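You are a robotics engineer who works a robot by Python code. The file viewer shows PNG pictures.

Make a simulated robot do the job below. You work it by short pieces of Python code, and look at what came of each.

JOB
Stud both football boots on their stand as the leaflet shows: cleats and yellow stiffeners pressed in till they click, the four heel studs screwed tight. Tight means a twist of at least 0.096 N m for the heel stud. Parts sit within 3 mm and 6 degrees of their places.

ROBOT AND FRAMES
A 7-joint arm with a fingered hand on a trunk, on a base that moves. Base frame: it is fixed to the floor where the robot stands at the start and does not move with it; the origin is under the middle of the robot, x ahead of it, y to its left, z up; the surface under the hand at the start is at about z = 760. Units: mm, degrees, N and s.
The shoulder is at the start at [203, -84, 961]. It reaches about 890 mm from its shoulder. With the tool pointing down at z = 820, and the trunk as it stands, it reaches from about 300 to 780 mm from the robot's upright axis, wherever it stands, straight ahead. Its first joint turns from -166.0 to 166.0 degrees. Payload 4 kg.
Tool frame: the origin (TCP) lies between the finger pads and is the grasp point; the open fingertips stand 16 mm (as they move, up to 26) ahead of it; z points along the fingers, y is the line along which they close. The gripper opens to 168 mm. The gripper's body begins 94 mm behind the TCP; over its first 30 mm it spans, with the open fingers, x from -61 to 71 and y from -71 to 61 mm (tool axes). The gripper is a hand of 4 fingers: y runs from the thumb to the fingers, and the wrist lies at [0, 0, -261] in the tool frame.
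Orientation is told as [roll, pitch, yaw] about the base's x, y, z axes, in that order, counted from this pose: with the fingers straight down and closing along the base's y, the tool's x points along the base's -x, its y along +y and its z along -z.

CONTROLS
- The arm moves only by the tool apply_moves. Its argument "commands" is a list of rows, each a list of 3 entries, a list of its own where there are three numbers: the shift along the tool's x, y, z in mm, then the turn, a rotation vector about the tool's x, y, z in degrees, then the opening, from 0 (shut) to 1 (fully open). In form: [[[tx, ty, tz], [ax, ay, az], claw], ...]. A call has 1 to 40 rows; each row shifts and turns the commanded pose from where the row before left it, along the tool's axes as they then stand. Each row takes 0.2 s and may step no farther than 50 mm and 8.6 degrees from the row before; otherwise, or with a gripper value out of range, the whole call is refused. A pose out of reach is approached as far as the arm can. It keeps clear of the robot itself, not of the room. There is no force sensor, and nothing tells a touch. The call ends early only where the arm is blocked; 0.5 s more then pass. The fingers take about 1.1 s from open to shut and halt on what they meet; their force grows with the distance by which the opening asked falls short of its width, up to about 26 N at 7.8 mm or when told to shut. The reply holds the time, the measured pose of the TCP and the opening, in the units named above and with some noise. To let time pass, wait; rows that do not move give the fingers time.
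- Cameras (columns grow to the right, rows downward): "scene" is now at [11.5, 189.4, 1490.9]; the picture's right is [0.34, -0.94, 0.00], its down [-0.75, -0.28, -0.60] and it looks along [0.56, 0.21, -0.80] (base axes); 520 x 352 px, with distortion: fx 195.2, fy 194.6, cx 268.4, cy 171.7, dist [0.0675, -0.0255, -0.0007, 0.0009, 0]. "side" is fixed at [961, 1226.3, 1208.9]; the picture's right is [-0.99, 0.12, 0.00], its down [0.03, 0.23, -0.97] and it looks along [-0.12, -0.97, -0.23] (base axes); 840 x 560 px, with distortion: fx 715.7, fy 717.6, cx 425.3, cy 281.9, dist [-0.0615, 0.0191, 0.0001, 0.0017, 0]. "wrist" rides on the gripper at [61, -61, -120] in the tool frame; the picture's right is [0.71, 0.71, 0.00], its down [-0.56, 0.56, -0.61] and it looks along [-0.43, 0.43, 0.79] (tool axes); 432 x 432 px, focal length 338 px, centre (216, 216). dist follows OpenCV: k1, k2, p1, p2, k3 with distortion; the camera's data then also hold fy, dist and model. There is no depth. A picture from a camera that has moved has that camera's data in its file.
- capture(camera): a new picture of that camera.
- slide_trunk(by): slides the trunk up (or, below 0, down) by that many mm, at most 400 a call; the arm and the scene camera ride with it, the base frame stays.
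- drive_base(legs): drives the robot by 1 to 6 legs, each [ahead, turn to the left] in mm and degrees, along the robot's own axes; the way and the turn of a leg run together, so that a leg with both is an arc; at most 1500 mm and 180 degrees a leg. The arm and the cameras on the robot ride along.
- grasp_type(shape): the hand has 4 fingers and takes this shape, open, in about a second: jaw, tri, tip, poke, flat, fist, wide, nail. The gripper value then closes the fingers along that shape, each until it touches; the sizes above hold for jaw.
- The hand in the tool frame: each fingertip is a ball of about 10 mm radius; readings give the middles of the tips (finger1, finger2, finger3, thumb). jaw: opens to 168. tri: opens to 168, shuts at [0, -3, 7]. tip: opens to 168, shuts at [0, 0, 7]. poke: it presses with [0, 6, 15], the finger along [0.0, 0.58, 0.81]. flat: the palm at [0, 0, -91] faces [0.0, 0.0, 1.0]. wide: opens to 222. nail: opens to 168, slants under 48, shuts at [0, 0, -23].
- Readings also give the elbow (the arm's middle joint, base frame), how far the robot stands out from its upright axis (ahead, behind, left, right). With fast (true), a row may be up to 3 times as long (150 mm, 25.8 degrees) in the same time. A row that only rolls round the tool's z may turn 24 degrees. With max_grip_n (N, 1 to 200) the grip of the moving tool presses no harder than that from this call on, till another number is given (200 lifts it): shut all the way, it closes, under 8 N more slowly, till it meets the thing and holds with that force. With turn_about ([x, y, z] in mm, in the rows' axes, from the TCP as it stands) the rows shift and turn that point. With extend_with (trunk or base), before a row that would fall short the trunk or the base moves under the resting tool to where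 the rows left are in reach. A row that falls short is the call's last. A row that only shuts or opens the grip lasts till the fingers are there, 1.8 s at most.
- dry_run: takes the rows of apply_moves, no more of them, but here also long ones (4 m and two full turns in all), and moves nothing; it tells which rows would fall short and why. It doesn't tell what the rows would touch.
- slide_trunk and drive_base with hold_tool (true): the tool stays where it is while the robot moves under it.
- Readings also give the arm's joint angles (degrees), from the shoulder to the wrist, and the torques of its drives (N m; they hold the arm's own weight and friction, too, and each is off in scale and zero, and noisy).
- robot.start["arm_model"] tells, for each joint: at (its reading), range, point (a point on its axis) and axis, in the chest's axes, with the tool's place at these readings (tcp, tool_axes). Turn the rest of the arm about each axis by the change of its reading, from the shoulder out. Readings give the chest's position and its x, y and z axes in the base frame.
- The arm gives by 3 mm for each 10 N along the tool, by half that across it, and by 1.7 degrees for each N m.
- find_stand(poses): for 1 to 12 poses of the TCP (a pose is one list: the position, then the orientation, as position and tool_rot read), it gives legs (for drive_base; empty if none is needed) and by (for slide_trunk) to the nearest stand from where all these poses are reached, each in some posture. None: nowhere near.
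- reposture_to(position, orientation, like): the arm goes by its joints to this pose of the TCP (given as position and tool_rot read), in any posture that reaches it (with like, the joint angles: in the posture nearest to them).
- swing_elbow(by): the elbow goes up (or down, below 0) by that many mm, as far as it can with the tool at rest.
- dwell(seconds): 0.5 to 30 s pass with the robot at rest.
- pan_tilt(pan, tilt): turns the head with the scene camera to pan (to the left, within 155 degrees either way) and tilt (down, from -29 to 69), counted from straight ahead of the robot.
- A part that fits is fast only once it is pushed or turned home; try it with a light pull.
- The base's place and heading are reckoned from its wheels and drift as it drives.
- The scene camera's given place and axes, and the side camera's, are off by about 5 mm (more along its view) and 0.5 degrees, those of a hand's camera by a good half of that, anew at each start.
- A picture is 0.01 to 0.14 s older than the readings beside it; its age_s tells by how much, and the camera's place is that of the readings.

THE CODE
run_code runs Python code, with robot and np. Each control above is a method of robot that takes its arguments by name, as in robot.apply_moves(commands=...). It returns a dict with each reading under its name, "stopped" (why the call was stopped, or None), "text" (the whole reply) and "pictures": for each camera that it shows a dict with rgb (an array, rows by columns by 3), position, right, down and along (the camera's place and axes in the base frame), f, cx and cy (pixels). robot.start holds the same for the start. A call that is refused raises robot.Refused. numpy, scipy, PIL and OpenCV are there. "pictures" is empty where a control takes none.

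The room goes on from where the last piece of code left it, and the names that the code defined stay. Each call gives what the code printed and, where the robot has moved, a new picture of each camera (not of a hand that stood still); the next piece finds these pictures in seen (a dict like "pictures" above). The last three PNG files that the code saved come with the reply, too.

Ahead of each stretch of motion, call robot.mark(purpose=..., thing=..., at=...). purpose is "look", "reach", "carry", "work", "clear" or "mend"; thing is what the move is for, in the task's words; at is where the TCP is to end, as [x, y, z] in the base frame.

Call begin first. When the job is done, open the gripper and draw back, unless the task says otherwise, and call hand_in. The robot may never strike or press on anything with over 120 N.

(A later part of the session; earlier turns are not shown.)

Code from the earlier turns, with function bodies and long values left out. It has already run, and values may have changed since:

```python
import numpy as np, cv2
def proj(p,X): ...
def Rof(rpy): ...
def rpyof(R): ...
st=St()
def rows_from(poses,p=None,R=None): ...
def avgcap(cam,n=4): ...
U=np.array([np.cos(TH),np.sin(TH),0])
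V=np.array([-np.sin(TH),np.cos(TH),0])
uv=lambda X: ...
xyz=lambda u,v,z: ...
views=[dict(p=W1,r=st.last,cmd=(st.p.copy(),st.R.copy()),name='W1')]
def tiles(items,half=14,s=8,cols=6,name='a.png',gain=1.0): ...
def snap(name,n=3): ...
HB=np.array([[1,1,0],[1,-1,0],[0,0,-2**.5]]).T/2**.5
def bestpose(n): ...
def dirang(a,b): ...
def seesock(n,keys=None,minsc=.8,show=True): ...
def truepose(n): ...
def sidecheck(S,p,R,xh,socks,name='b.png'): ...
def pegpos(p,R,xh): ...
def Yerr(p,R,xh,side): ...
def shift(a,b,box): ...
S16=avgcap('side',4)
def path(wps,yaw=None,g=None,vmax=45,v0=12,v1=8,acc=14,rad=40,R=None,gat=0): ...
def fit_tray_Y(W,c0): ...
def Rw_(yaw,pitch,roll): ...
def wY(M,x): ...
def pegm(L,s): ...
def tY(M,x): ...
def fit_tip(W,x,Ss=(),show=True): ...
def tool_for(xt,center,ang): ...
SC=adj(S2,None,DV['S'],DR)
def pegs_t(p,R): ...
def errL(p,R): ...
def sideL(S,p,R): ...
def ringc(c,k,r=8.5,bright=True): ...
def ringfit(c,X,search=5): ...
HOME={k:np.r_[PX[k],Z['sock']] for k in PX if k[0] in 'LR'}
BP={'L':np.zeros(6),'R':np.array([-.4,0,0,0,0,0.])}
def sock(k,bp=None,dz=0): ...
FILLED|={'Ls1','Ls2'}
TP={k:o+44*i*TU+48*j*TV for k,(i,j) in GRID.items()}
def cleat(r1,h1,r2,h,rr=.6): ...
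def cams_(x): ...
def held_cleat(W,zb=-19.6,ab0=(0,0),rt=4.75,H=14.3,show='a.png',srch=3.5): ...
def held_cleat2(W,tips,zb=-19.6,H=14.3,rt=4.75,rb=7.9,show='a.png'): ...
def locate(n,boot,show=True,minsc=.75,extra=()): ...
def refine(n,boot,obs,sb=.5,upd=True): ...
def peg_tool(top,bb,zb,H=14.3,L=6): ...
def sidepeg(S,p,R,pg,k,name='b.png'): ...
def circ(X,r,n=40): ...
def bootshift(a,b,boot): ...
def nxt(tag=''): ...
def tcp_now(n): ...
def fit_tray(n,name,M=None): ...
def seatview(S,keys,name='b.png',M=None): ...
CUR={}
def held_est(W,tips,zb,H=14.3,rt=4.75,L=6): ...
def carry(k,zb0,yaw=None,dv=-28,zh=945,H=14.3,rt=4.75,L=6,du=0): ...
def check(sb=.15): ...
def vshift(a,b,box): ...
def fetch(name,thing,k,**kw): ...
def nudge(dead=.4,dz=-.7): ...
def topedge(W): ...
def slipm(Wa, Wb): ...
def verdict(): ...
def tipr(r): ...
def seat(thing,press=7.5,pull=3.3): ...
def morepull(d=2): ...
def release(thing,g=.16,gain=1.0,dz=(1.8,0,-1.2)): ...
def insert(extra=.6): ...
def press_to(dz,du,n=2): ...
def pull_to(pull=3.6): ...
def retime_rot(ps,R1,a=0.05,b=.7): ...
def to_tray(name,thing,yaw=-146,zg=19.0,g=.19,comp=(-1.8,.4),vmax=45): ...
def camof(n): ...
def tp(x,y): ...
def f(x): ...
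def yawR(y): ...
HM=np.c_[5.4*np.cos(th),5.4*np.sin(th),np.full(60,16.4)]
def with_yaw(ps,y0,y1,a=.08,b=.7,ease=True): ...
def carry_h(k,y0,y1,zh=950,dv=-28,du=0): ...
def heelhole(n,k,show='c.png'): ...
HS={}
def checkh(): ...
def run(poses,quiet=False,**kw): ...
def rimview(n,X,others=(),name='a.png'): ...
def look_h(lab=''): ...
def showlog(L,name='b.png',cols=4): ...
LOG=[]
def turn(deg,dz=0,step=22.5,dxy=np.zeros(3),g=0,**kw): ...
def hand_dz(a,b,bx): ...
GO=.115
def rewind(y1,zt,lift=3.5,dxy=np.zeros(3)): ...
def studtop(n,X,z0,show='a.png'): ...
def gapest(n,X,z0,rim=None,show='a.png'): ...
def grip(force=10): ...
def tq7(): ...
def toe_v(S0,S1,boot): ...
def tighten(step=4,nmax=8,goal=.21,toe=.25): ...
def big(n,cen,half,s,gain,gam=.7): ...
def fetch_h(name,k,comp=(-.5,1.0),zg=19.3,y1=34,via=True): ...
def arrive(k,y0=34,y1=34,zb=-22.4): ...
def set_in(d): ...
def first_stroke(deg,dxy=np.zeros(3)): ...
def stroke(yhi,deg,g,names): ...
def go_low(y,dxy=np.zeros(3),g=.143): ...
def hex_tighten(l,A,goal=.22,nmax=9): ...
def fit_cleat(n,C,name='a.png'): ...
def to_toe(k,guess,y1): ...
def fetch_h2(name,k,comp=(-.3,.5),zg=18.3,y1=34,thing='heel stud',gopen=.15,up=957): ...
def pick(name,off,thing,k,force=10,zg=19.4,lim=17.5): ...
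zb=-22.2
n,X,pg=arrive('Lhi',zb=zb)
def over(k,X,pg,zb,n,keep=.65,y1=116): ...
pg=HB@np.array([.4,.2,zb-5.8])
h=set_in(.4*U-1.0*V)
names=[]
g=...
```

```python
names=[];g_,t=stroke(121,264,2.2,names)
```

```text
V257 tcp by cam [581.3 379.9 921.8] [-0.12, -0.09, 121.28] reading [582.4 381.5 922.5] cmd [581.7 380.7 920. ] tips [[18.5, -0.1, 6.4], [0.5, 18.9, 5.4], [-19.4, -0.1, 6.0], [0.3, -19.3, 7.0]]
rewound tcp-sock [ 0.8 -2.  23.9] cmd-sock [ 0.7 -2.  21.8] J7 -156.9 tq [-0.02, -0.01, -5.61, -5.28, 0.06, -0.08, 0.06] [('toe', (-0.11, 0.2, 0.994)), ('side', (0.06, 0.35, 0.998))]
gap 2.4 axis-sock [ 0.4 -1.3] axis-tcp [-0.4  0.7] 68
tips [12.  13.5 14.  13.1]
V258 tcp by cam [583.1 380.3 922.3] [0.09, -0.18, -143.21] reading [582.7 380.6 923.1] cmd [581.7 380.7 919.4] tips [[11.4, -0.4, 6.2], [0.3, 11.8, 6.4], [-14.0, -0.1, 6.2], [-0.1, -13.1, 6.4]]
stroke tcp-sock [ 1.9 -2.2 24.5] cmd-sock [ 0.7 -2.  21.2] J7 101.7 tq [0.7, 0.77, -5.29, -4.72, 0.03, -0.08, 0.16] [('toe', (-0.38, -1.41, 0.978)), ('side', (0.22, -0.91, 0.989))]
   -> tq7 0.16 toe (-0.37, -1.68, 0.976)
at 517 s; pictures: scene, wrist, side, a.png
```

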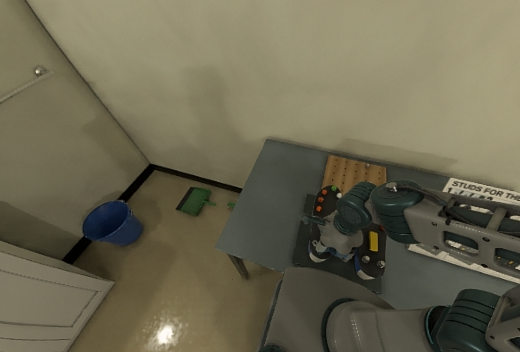

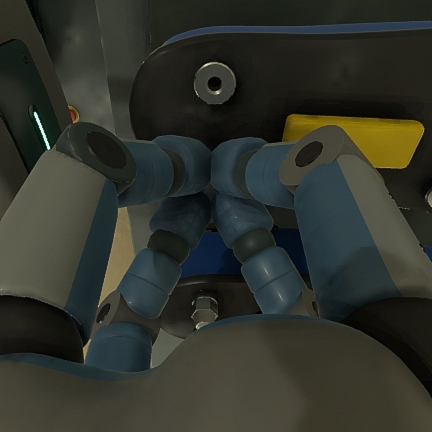

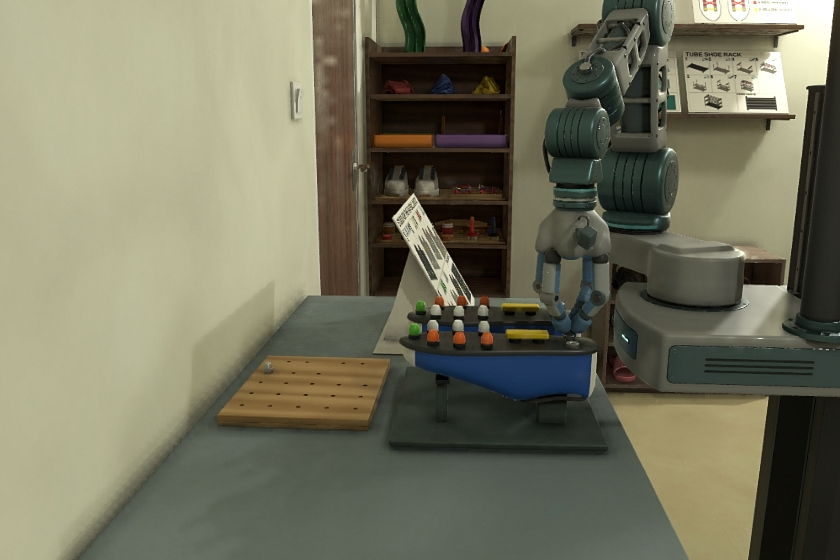

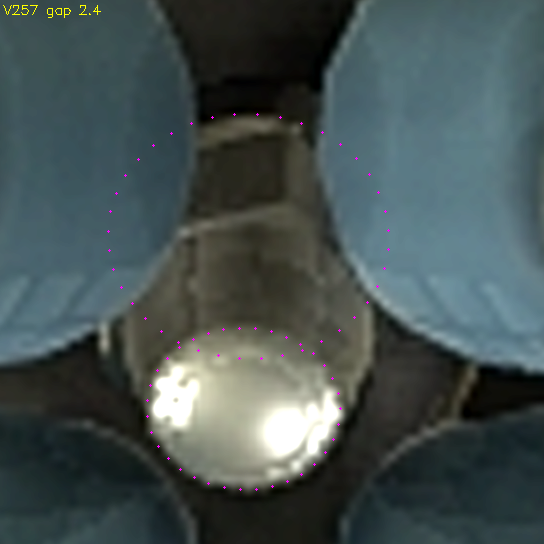

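```python
def go_low(y,dxy=np.zeros(3),g=.143):
    X=CUR['X'];robot.mark(purpose='work',thing='heel stud',at=(X+[0,0,14.5]).tolist())
    p0=st.p.copy();y0=st.yaw;n=int(np.ceil(abs(y-y0)/22));p1=p0+dxy;run([(p0,st.R,GO if n else g)],quiet=True)
    ps=[(np.r_[p1[:2],X[2]+(25 if i<n else 23)],Rof([0,0,y0+(y-y0)*i/n]),GO if i<n else g) for i in range(1,n+1)]
    ps+=[(np.r_[p1[:2],X[2]+z],Rof([0,0,y]),g) for z in (19.5,16,13.3)];st.yaw=y
    run(ps,quiet=True,fast=bool(n));l=look_h('low');gp,A=gapest(l['n'],X,1.2);showlog(LOG[-1:]);return l,A
l,A=go_low(-143,dxy=.3*U)
```

```text
V259 tcp by cam [581.6 381.  913.2] [0.0, -0.14, -143.17] reading [582.  380.9 913.1] cmd [582.  380.7 911.5] tips [[22.2, 0.7, 6.8], [0.1, 22.3, 7.0], [-21.6, 0.3, 6.6], [0.5, -20.9, 7.2]]
low tcp-sock [ 0.7 -1.7 14.9] cmd-sock [ 1.  -2.  13.3] J7 101.6 tq [0.21, -0.04, -7.61, -5.19, -0.02, -0.08, 0.05] [('toe', (-0.34, -1.31, 0.978)), ('side', (0.21, -0.93, 0.989))]
gap 1.92 axis-sock [ 0.2 -1.6] axis-tcp [-0.5  0.1] 73
at 519 s; pictures: scene, wrist, side, a.png, b.png
```

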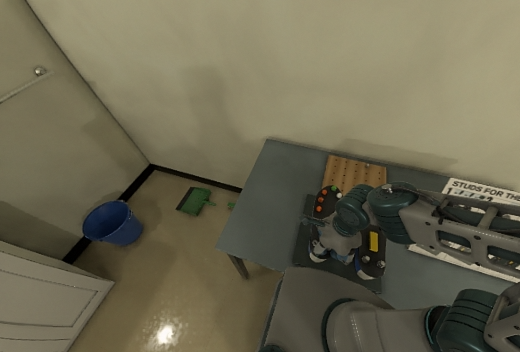

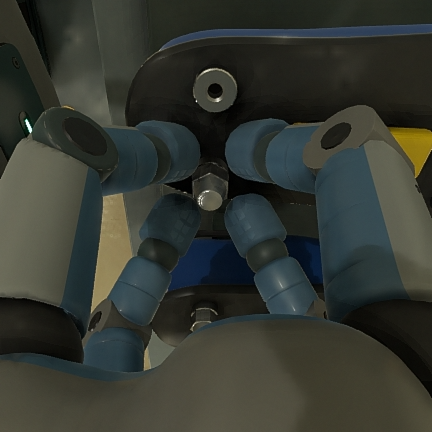

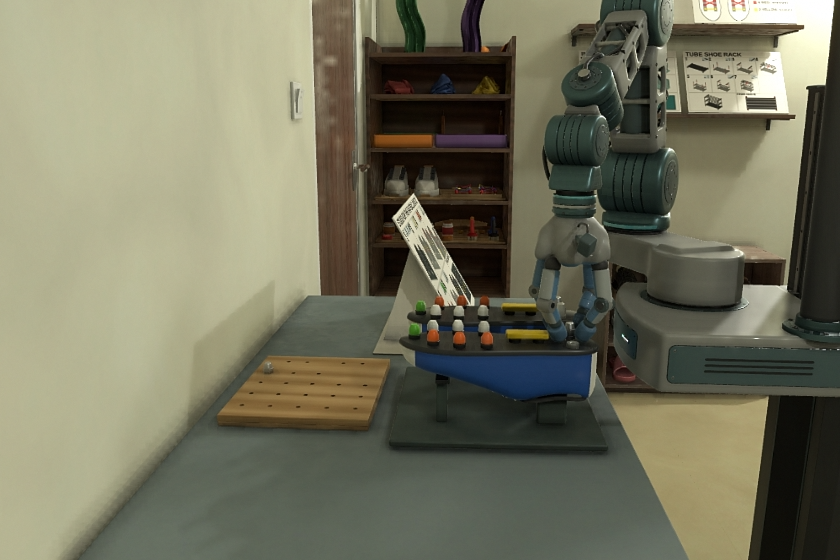

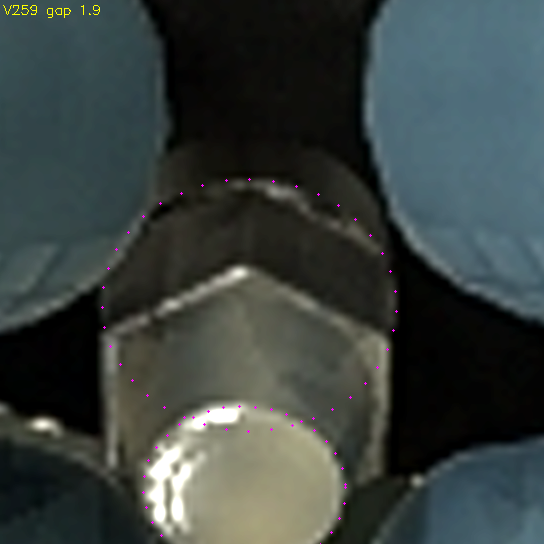

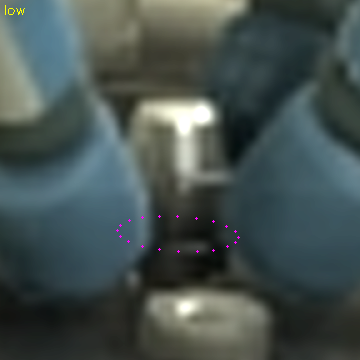

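```python
o=hex_tighten(l,A)
```

```text
[[15.4, 0.3, 7.1], [0.1, 15.1, 5.9], [-15.8, 0.4, 6.7], [-0.5, -15.9, 6.3]] 0.03
V260 tcp by cam [581.3 381.  913. ] [-0.02, -0.12, -143.18] reading [581.6 381.  912.8] cmd [582.  380.7 909.5] tips [[15.4, 0.3, 7.1], [0.1, 15.1, 5.9], [-15.8, 0.4, 6.7], [-0.5, -15.9, 6.3]]
hexgrip tcp-sock [ 0.4 -1.6 14.7] cmd-sock [ 1.  -2.  11.3] J7 101.7 tq [0.02, 0.11, -7.3, -5.32, 0.15, -0.12, 0.08] [('toe', (-0.45, -1.25, 0.979)), ('side', (0.21, -0.83, 0.99))]
4 tq7 0.19 J7 105.2 toe (0.11, 0.01, 0.998)
6.5 tq7 0.22 J7 107.2 toe (0.02, 0.07, 0.998)
9.0 tq7 0.2 J7 109.8 toe (-0.05, 0.08, 0.998)
11.5 tq7 0.2 J7 111.9 toe (-0.08, 0.08, 0.998)
14.0 tq7 0.21 J7 114.5 toe (-0.14, 0.1, 0.998)
16.5 tq7 0.33 J7 117.8 toe (-0.16, 0.11, 0.998)
V261 tcp by cam [584.1 382.  912.1] [0.03, -0.25, -159.17] reading [581.7 382.1 913.3] cmd [582.  380.7 909.5] tips [[15.9, -0.4, 7.3], [0.1, 15.1, 5.9], [-15.8, 0.4, 6.7], [0.3, -14.4, 6.1]]
tight tcp-sock [ 1.9 -0.6 14.5] cmd-sock [ 1.  -2.  11.3] J7 117.8 tq [0.75, 0.52, -7.79, -5.87, 0.36, -0.2, 0.33] [('toe', (-0.55, -1.15, 0.98)), ('side', (0.25, -0.59, 0.993))]
at 524 s; pictures: scene, wrist, side, b.png
```

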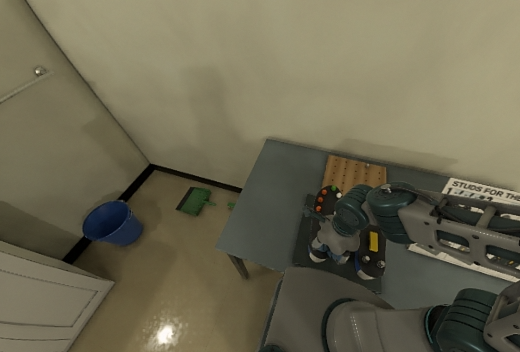

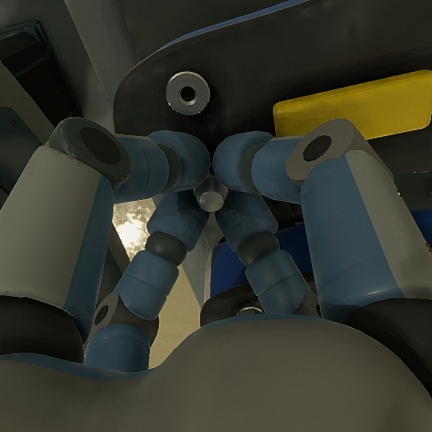

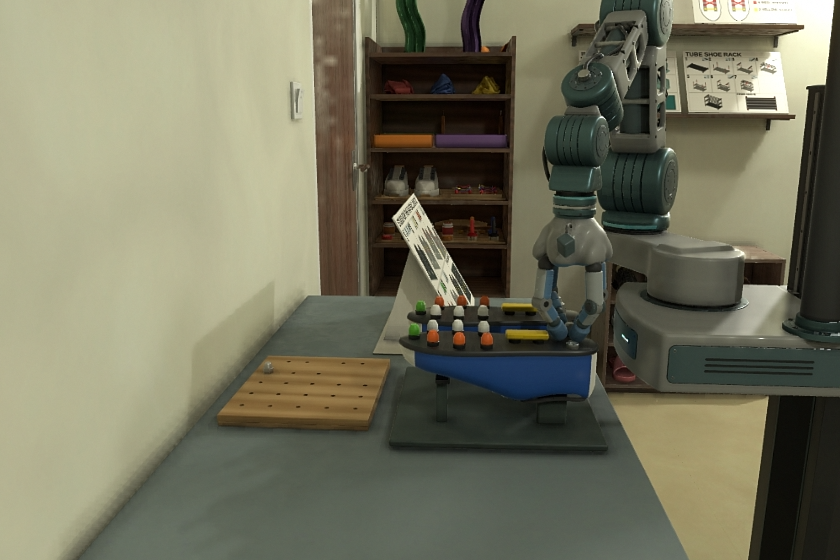

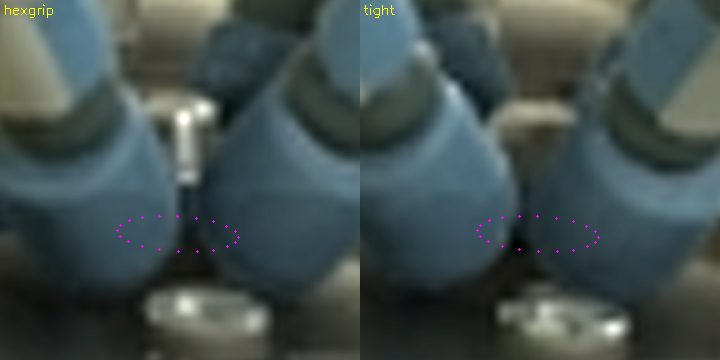

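```python
FILLED.add('Lhi')
def fetch_h2(name,k,comp=(-.3,.3),zg=19.3,y1=34,thing='heel stud',gopen=.15,up=960):
    robot.mark(purpose='clear',thing=thing,at=(st.p+[0,0,40]).tolist())
    run([(st.p+[0,0,2.5],st.R,gopen)],quiet=True)
    T=TP[name]+comp[0]*U+comp[1]*V;p0=st.p.copy();pu=uv(p0);tu=uv(T)
    robot.mark(purpose='reach',thing='heel stud',at=(TP[name]+[0,0,19.3]).tolist())
    wps=[np.r_[p0[:2],up],xyz(895,pu[1]+(tu[1]-pu[1])*np.clip((895-pu[0])/(tu[0]-pu[0]),0,1),954),T+[0,0,95],T+[0,0,zg]]
    ps=path(wps,v0=8,v1=3,acc=9,rad=32,g=.19,gat=3,vmax=42)
    ps,fast=with_yaw(ps,st.yaw,y1,a=.06,b=.72)
    d=robot.dry_run(commands=rows_from(ps))['text']
    if not d.startswith('every'): print(d);return None
    print([(uv(p).round().tolist(),round(rpyof(R)[2])) for p,R,g in ps])
    r=run(ps,fast=bool(fast));n=nxt();snap(n);off=fit_tray(n,name,M=HM)
    S=avgcap('side',4);print('L',bootshift(S16,S,'L'));print('R',[shift(S16,S,b) for b in ((402,312,416,328),(498,298,545,314))])
    tiles([(S,proj(SC,HOME[j]+[0,0,8])[0],j,np.vstack([proj(SC,circ(HOME[j]+[0,0,1.2+z],8.6 if z<10 else 5.4))[::2] for z in (0,16.4)])) for j in ('Rho','Rhi','Lhi','Lho')],half=14,s=13,cols=4,gain=1.3,name='b.png')
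    return pick(name,off,'heel stud',k,zg=19.4,lim=17.8)
zb=fetch_h2('H2','Lho',gopen=.112)
```

```text
rows 20 turn/row 17.6
[([582.0, 381.0, 920.0], -159), ([583.0, 380.0, 936.0], -159), ([595.0, 377.0, 956.0], -151), ([627.0, 367.0, 959.0], -133), ([666.0, 355.0, 958.0], -116), ([705.0, 343.0, 958.0], -98), ([744.0, 332.0, 957.0], -80), ([782.0, 320.0, 956.0], -63), ([821.0, 308.0, 955.0], -45), ([860.0, 296.0, 955.0], -28), ([898.0, 285.0, 950.0], -10), ([934.0, 274.0, 935.0], 8), ([970.0, 263.0, 919.0], 25), ([1005.0, 252.0, 902.0], 34), ([1040.0, 242.0, 885.0], 34), ([1065.0, 234.0, 859.0], 34), ([1068.0, 233.0, 831.0], 34), ([1068.0, 233.0, 810.0], 34), ([1068.0, 233.0, 799.0], 34), ([1068.0, 233.0, 796.0], 34)]
t 529.0 pos [1093.0, 39.4, 797.4] rot [0.1, 0.2, 34.0] gap 31.7 stop None | cmd [1092.9   40.2  796. ] [ 0.  0. 34.]
  q [25.0, -28.3, 73.9, 39.5, 0.0, 66.6, -133.6] tq [0.18, 0.15, -18.8, -6.58, 0.08, -0.11, 0.04] chest z 1101.0
V262 tcp by cam [1068.4  232.5  797.1] [0.19, 0.04, 33.97] reading [1068.7  232.3  797.4] cmd [1068.5  233.1  796. ] tips [[25.3, 0.5, 6.5], [-0.5, 24.4, 7.0], [-25.1, 0.3, 6.8], [-0.3, -24.9, 7.1]]
seen part - tcp [ -0.9   1.4 -20.5] 70
L [('toe', (-0.35, -1.11, 0.933)), ('side', (0.05, -0.76, 0.995)), ('heel', (-0.32, -0.33, 0.988))]
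R [(0.25, -0.01, 0.942), (0.57, 0.05, 0.992)]
V263 tcp by cam [1069.4  232.6  797.2] [0.07, 0.03, 33.98] reading [1067.3  233.9  797.5] cmd [1068.   233.9  795.2] tips [[25.3, 0.5, 6.5], [-0.5, 24.4, 7.0], [-25.1, 0.3, 6.8], [-0.3, -24.9, 7.1]]
seen part - tcp [ -0.7   0.3 -20.7] 71
V264 tcp by cam [1067.5  232.7  799.7] [-0.0, 0.04, 33.88] reading [1067.6  233.3  798.8] cmd [1068.   233.9  795.2] tips [[14.7, 0.4, 6.0], [0.3, 14.3, 4.8], [-12.4, -0.3, 6.5], [0.5, -13.2, 4.6]]
V265 tcp by cam [1068.4  232.   801.6] [0.19, -0.06, 33.9] reading [1068.2  231.8  801.4] cmd [1068.   233.9  800.2] tips [[14.8, -0.4, 6.1], [0.3, 14.3, 4.8], [-12.4, -0.3, 6.5], [0.5, -13.2, 4.6]]
zb -21.61 slip px (np.float64(-0.4), np.float64(0.92))
at 532 s; pictures: scene, wrist, side, b.png, a.png, c.png
```

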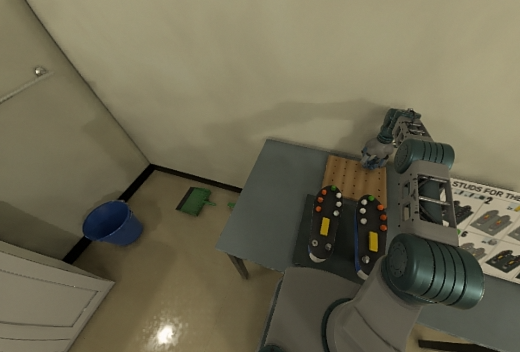

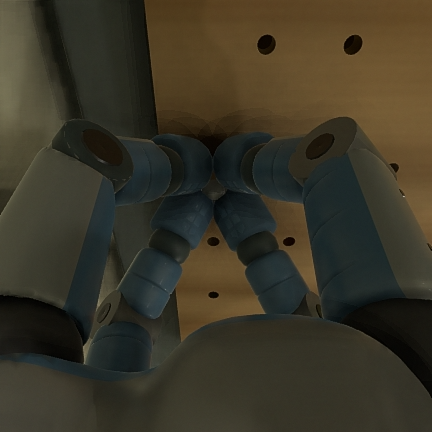

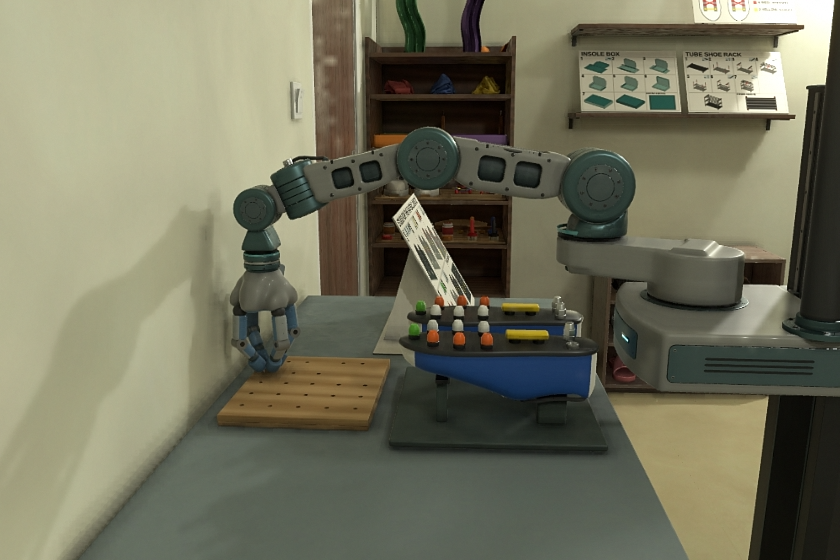

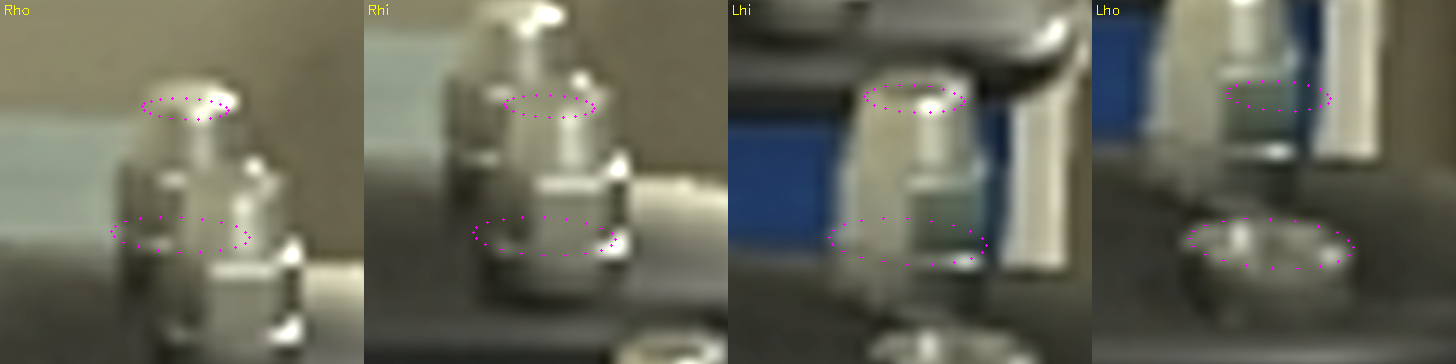

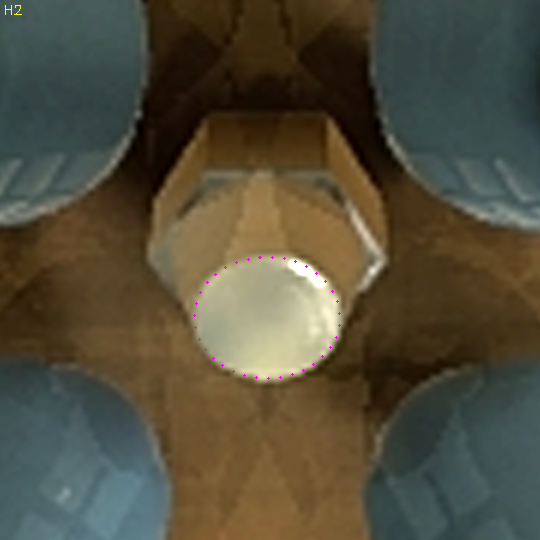

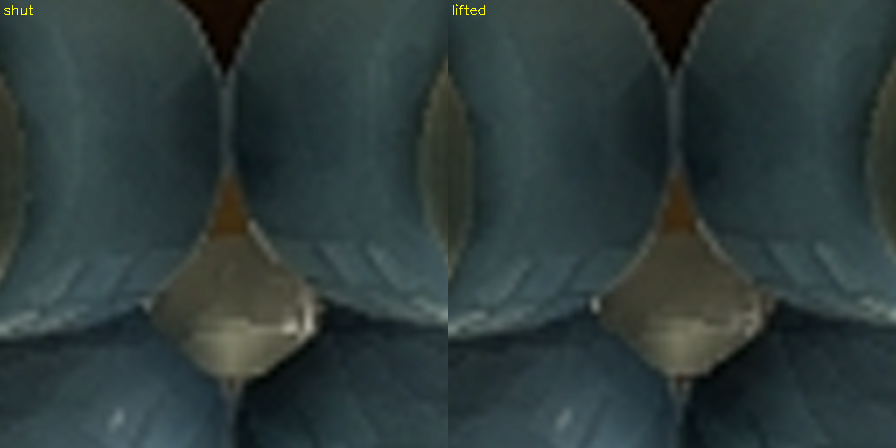

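```python
zb=-22.4;BP['L']=np.array([.3,-2.2,0,-1.0,0,0.])
n,X,pg=arrive('Lho',zb=zb)
```

```text
t 536.3 pos [653.4, 340.1, 952.9] rot [0.0, 0.2, 34.0] gap 12.5 stop None | cmd [654.  339.4 950. ] [ 0.  0. 34.]
  q [47.3, -121.0, 1.4, 126.7, 0.0, 51.9, -63.0] tq [0.69, -0.04, -7.73, -5.69, -0.09, 0.14, 0.02] chest z 1100.7
V266 tcp by cam [584.1 450.  952.7] [0.02, 0.04, 34.06] reading [582.8 450.4 952.9] cmd [583.5 449.8 950. ] tips [[14.0, 0.2, 5.0], [-0.1, 14.3, 5.8], [-12.4, -0.3, 6.5], [0.5, -13.2, 4.6]]
hole [582.1 423.2 898.2] 0.96 ring [582.2 422.9 898.2] home [582.5 422.  897. ]
fingers [0.95, 0.18] top 2.55 0.58 base b 0.43
pg [  1.    0.2 -28.2] err [ 0.3 26.9 26.4]
at 536 s; pictures: scene, wrist, side, c.png, a.png
```

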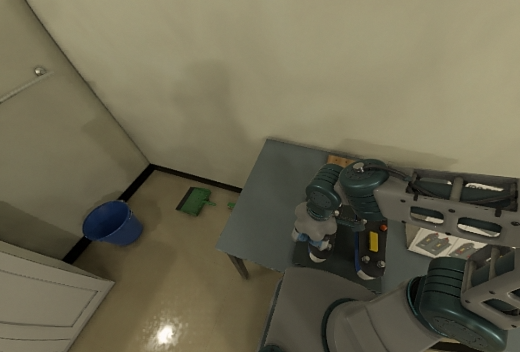

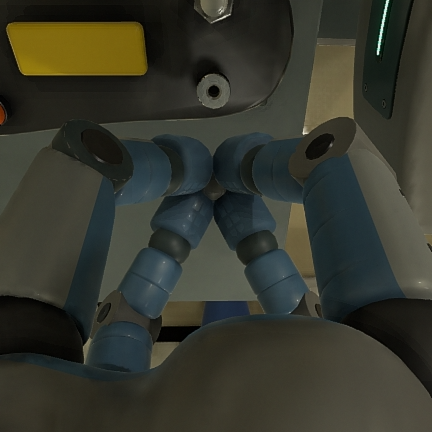

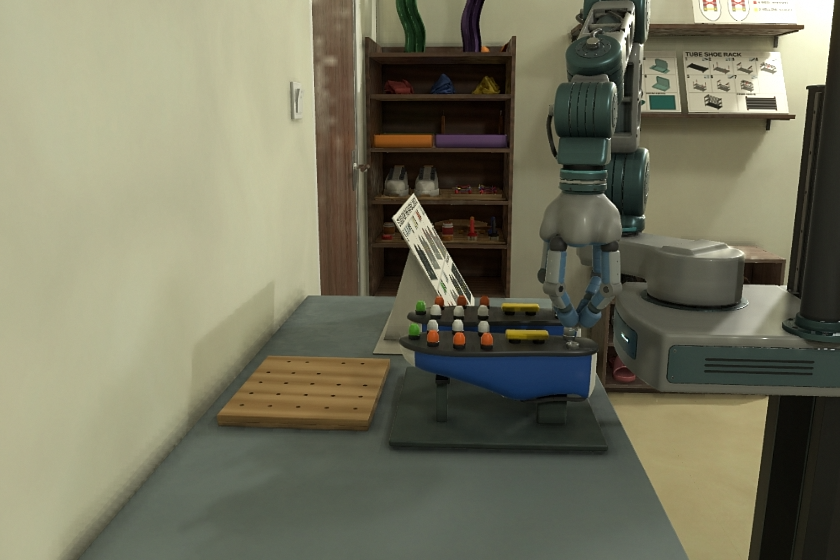

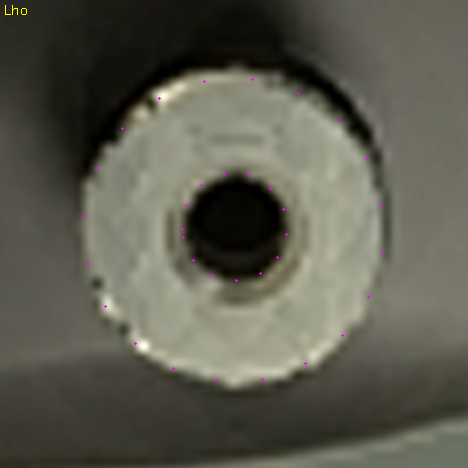

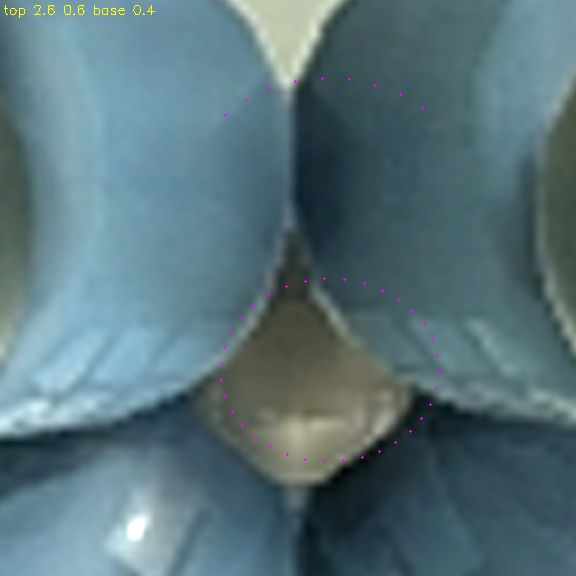

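```python
pg=HB@np.array([.9,-.2,zb-5.8]);st.p[2]+=1.0
e=over('Lho',X,pg,zb,n,y1=118)
```

```text
rows 6 turn/row 16.8
t 538.0 pos [647.0, 316.1, 932.0] rot [-0.3, 0.0, 117.9] gap 12.9 stop None | cmd [648.3 313.8 929.2] [  0.   0. 118.]
  q [36.2, -111.9, -6.8, 140.8, 0.2, 45.9, -145.2] tq [0.51, 0.09, -5.34, -5.83, 0.1, -0.01, 0.08] chest z 1100.7
V267 tcp by cam [581.9 423.5 931.8] [-0.22, 0.02, 117.99] reading [580.8 425.7 932. ] cmd [582.5 423.7 929.2] tips [[14.0, 0.2, 5.0], [-0.1, 14.3, 5.8], [-12.4, -0.3, 6.5], [0.1, -14.3, 5.5]]
tip err [-1.   0.7  5.5]
at 538 s; pictures: scene, wrist, side, b.png, a.png
```

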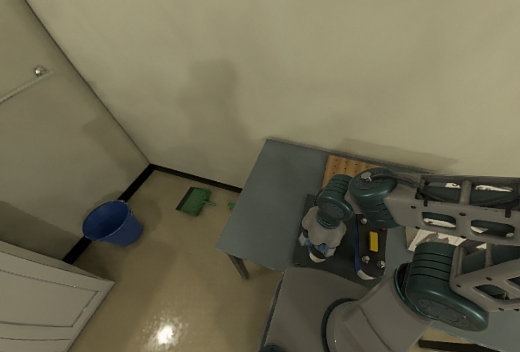

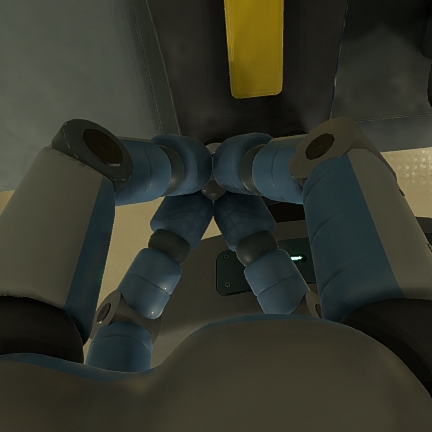

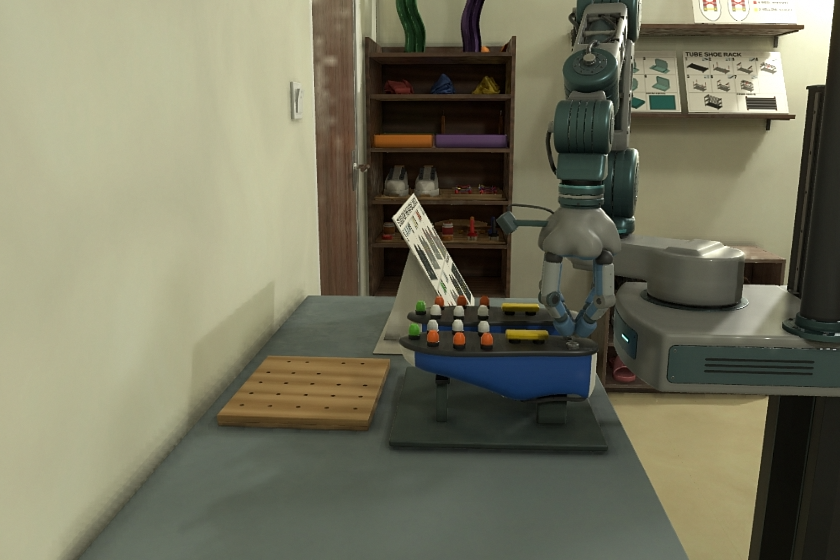

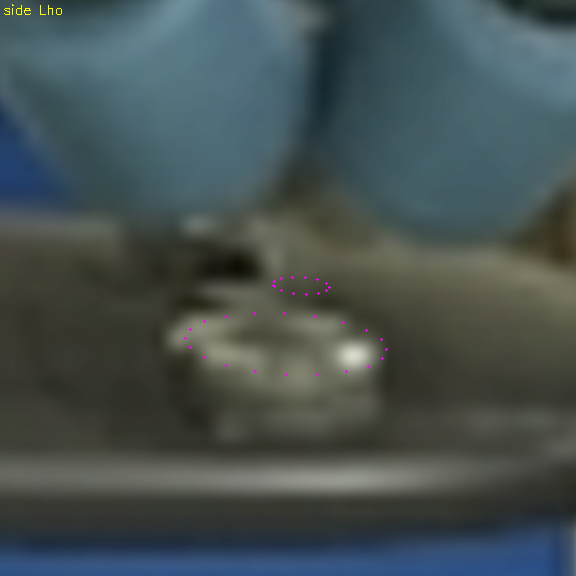

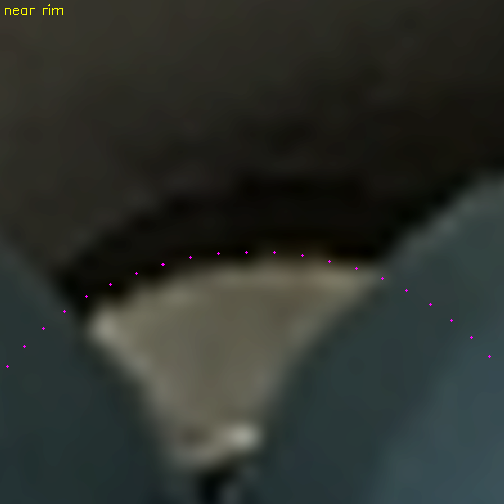

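```python
import inspect
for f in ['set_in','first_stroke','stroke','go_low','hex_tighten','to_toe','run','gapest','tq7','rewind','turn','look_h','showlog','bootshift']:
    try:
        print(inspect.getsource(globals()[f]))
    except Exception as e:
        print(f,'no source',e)
print(st.p,st.yaw,st.g,uv(st.p),CUR)
```

```text
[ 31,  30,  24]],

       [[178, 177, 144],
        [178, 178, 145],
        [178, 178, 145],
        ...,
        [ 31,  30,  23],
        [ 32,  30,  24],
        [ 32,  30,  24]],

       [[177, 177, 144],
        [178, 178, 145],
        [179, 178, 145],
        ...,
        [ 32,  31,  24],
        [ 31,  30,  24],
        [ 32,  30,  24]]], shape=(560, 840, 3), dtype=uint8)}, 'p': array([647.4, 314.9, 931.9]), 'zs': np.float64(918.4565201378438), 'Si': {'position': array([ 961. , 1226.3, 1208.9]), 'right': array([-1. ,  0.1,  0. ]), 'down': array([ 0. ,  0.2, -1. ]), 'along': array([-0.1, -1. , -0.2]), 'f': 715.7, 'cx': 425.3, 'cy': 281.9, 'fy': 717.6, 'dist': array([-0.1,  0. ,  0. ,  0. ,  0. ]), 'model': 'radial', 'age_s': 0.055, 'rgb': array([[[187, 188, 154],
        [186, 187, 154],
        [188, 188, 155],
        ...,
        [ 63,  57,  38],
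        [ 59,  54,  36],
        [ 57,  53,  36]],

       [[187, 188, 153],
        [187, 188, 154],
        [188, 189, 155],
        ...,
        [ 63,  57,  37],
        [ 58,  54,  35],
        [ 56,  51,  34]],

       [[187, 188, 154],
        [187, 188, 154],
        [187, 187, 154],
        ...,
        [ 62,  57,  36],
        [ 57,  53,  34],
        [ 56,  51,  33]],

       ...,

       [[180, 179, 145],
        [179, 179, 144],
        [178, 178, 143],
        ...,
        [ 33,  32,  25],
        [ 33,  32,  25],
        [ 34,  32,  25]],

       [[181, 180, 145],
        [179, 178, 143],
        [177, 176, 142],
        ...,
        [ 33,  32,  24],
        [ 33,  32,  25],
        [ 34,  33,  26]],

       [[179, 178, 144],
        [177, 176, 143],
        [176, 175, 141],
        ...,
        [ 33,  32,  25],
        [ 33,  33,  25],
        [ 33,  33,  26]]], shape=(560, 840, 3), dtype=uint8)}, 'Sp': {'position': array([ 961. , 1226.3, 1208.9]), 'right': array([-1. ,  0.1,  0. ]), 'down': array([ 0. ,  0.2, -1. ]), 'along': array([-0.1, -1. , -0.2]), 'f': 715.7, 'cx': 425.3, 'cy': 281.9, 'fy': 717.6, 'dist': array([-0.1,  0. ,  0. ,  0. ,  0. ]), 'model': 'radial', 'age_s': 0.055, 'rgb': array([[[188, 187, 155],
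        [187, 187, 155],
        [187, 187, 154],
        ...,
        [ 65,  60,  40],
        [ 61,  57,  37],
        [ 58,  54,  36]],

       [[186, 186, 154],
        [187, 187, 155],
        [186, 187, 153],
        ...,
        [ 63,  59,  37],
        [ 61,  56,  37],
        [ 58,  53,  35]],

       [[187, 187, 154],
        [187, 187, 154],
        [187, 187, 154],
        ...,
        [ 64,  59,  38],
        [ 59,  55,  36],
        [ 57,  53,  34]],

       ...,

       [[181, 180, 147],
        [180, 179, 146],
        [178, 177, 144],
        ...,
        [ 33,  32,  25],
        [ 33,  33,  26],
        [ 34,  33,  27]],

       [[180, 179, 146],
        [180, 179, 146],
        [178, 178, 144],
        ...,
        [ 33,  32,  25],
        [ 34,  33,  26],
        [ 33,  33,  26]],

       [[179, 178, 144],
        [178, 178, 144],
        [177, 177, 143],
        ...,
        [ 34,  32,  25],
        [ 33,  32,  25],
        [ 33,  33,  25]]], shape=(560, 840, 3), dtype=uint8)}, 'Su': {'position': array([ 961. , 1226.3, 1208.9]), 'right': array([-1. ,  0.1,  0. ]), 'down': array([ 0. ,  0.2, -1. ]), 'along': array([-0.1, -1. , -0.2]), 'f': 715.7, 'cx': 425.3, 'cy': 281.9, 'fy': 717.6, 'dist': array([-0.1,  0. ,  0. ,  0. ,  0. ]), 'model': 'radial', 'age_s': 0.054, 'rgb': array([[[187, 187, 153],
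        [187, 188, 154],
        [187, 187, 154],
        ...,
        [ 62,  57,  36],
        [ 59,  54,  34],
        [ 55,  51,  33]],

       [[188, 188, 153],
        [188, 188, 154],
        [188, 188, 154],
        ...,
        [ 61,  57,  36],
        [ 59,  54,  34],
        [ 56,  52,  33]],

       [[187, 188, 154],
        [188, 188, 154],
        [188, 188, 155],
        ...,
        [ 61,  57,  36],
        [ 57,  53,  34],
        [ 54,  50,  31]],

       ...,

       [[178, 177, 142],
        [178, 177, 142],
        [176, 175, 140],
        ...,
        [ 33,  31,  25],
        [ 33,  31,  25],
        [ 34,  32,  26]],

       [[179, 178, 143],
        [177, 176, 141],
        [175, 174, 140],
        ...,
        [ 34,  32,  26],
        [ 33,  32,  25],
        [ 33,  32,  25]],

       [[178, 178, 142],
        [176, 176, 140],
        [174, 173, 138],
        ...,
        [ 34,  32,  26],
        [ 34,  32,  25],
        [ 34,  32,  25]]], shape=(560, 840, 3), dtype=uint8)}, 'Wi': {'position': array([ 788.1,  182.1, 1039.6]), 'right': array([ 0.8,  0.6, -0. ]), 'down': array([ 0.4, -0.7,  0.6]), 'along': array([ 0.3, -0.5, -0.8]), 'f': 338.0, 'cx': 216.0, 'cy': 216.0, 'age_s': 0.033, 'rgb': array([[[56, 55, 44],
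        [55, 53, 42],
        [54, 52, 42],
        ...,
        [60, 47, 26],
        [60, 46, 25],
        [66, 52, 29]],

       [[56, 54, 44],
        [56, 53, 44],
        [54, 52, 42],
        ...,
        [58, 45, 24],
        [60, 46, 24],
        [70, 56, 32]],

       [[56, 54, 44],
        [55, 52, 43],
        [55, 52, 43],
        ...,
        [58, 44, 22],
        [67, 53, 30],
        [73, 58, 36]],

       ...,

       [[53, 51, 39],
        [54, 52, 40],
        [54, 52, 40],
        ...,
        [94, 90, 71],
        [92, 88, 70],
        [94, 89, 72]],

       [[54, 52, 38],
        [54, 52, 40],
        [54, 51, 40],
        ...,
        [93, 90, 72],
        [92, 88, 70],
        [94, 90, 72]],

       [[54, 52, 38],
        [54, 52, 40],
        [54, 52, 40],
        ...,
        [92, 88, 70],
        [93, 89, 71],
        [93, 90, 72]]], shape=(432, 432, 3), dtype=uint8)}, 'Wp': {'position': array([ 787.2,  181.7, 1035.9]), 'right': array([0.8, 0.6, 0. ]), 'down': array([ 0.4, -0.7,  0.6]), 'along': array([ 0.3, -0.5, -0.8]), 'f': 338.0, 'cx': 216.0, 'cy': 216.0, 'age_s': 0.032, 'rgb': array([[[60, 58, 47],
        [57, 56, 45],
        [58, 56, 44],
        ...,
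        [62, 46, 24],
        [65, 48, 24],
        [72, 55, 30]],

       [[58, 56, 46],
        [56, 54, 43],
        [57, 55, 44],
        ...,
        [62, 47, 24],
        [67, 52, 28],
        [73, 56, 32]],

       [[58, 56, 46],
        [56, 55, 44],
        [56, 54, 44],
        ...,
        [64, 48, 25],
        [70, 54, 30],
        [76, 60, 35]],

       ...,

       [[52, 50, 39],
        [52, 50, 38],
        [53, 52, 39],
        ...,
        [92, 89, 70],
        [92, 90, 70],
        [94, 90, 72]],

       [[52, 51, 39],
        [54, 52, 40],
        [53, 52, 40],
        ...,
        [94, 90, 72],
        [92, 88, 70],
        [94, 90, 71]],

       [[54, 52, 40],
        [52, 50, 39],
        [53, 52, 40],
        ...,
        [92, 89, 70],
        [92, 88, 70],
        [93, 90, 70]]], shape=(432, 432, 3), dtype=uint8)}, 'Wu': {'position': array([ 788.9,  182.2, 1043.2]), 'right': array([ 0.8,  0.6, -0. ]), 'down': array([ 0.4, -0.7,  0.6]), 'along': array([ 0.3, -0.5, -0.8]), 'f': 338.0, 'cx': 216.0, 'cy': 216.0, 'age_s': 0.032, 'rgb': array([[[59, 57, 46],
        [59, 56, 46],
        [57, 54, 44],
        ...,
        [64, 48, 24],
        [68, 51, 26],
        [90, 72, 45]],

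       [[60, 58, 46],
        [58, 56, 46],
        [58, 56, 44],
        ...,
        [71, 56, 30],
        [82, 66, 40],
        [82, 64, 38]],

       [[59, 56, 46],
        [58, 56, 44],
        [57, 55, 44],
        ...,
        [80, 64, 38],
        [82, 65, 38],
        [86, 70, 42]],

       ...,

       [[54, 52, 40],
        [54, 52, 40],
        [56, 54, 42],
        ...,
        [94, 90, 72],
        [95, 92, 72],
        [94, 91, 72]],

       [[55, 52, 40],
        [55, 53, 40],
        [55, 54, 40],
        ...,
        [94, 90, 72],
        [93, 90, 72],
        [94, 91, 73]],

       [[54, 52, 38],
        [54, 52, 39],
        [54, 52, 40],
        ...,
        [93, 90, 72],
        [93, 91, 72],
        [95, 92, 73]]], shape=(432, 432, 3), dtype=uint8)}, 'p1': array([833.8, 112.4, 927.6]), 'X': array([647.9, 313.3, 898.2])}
at 538 s; pictures: none, as the robot has not moved
```

```python
print(st.p,st.yaw,st.g,uv(st.p),list(CUR.keys()),CUR['X'],CUR['zs'],CUR['p'])
```

```text
[648.3 313.8 929.2] 118 0 [582.5 423.7 929.2] ['k', 'pg', 'zb', 'L', 'e', 'W', 'S', 'p', 'zs', 'Si', 'Sp', 'Su', 'Wi', 'Wp', 'Wu', 'p1', 'X'] [647.9 313.3 898.2] 918.4565201378438 [647.4 314.9 931.9]
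at 538 s; pictures: none, as the robot has not moved
```

```python
robot.mark(purpose='carry',thing='heel stud',at=(CUR['X']+[0,0,26.5]).tolist())
st.p[2]+=1.0
h=set_in(1.2*U-1.2*V);print(h)
```

```text
V268 tcp by cam [583.8 423.2 924.3] [-0.07, 0.02, 117.93] reading [582.9 424.4 923.1] cmd [583.7 422.5 922.4] tips [[14.0, 0.2, 5.0], [0.0, 13.9, 4.8], [-12.4, 0.0, 4.8], [-0.6, -13.6, 5.3]]
set tcp-sock [ 1.1  0.8 25.5] cmd-sock [ 1.5 -0.6 24.2] J7 -146.8 tq [0.83, 0.78, -6.02, -5.51, 0.44, -0.22, 0.04] [('toe', (-0.31, 0.11, 0.997)), ('side', (-0.04, 0.22, 0.999))]
25.465738308577443
at 540 s; pictures: scene, wrist, side, b.png
```

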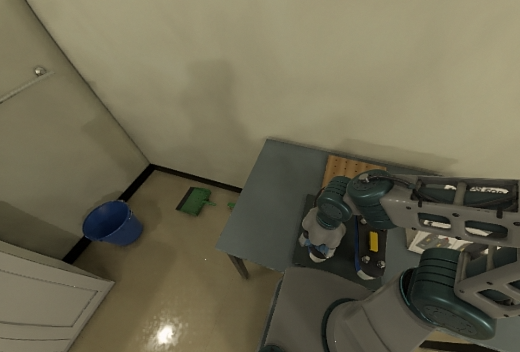

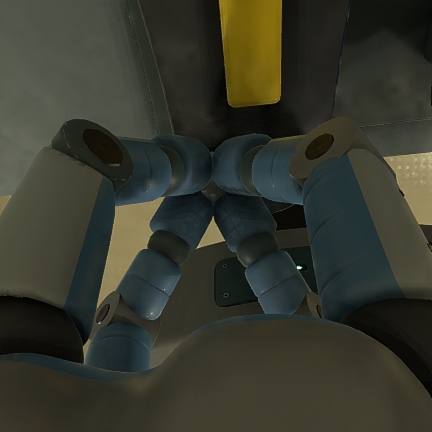

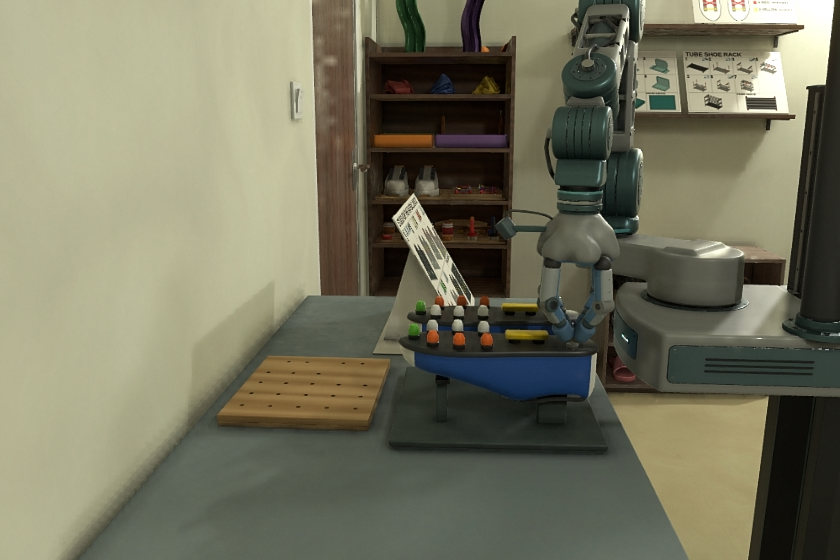

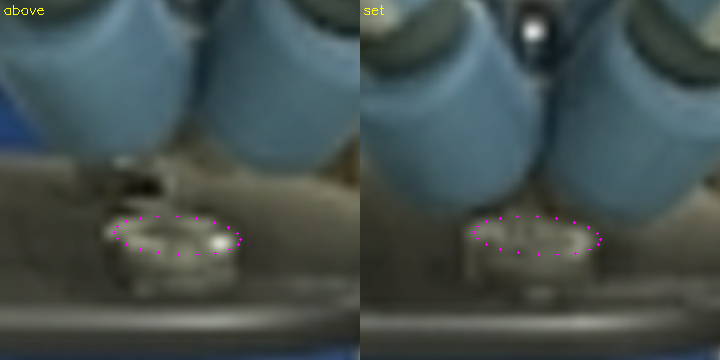

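```python
first_stroke(300);print(st.yaw)
```

```text
V269 tcp by cam [583.  423.5 924.7] [0.09, -0.44, 177.81] reading [582.6 424.  922.8] cmd [583.7 422.5 922.2] tips [[13.0, -0.8, 4.5], [0.1, 12.0, 5.4], [-12.5, 0.0, 5.5], [-0.6, -13.6, 5.3]]
first tcp-sock [ 0.7  0.7 25.5] cmd-sock [ 1.5 -0.6 24. ] J7 149.0 tq [0.86, 0.21, -7.59, -5.42, 0.29, -0.18, 0.04] [('toe', (-0.36, 0.08, 0.995)), ('side', (-0.12, 0.08, 0.997))]
V270 tcp by cam [582.9 423.2 926.9] [0.0, -0.43, 178.04] reading [582.5 423.5 927.8] cmd [583.7 422.5 926. ] tips [[13.0, -0.8, 4.5], [0.1, 12.0, 5.4], [-12.0, -0.7, 5.5], [-0.6, -13.6, 5.3]]
pull tcp-sock [ 0.6  0.3 29.1] cmd-sock [ 1.5 -0.6 27.8] J7 148.7 tq [0.12, 0.4, -8.12, -6.27, -0.18, -0.01, 0.04] [('toe', (-0.24, 0.52, 0.993)), ('side', (-0.05, -0.18, 0.995))]
hand (-0.03, -2.92, 0.984) heel (0.16, -2.54, 0.966)
-182
at 544 s; pictures: scene, wrist, side, b.png
```

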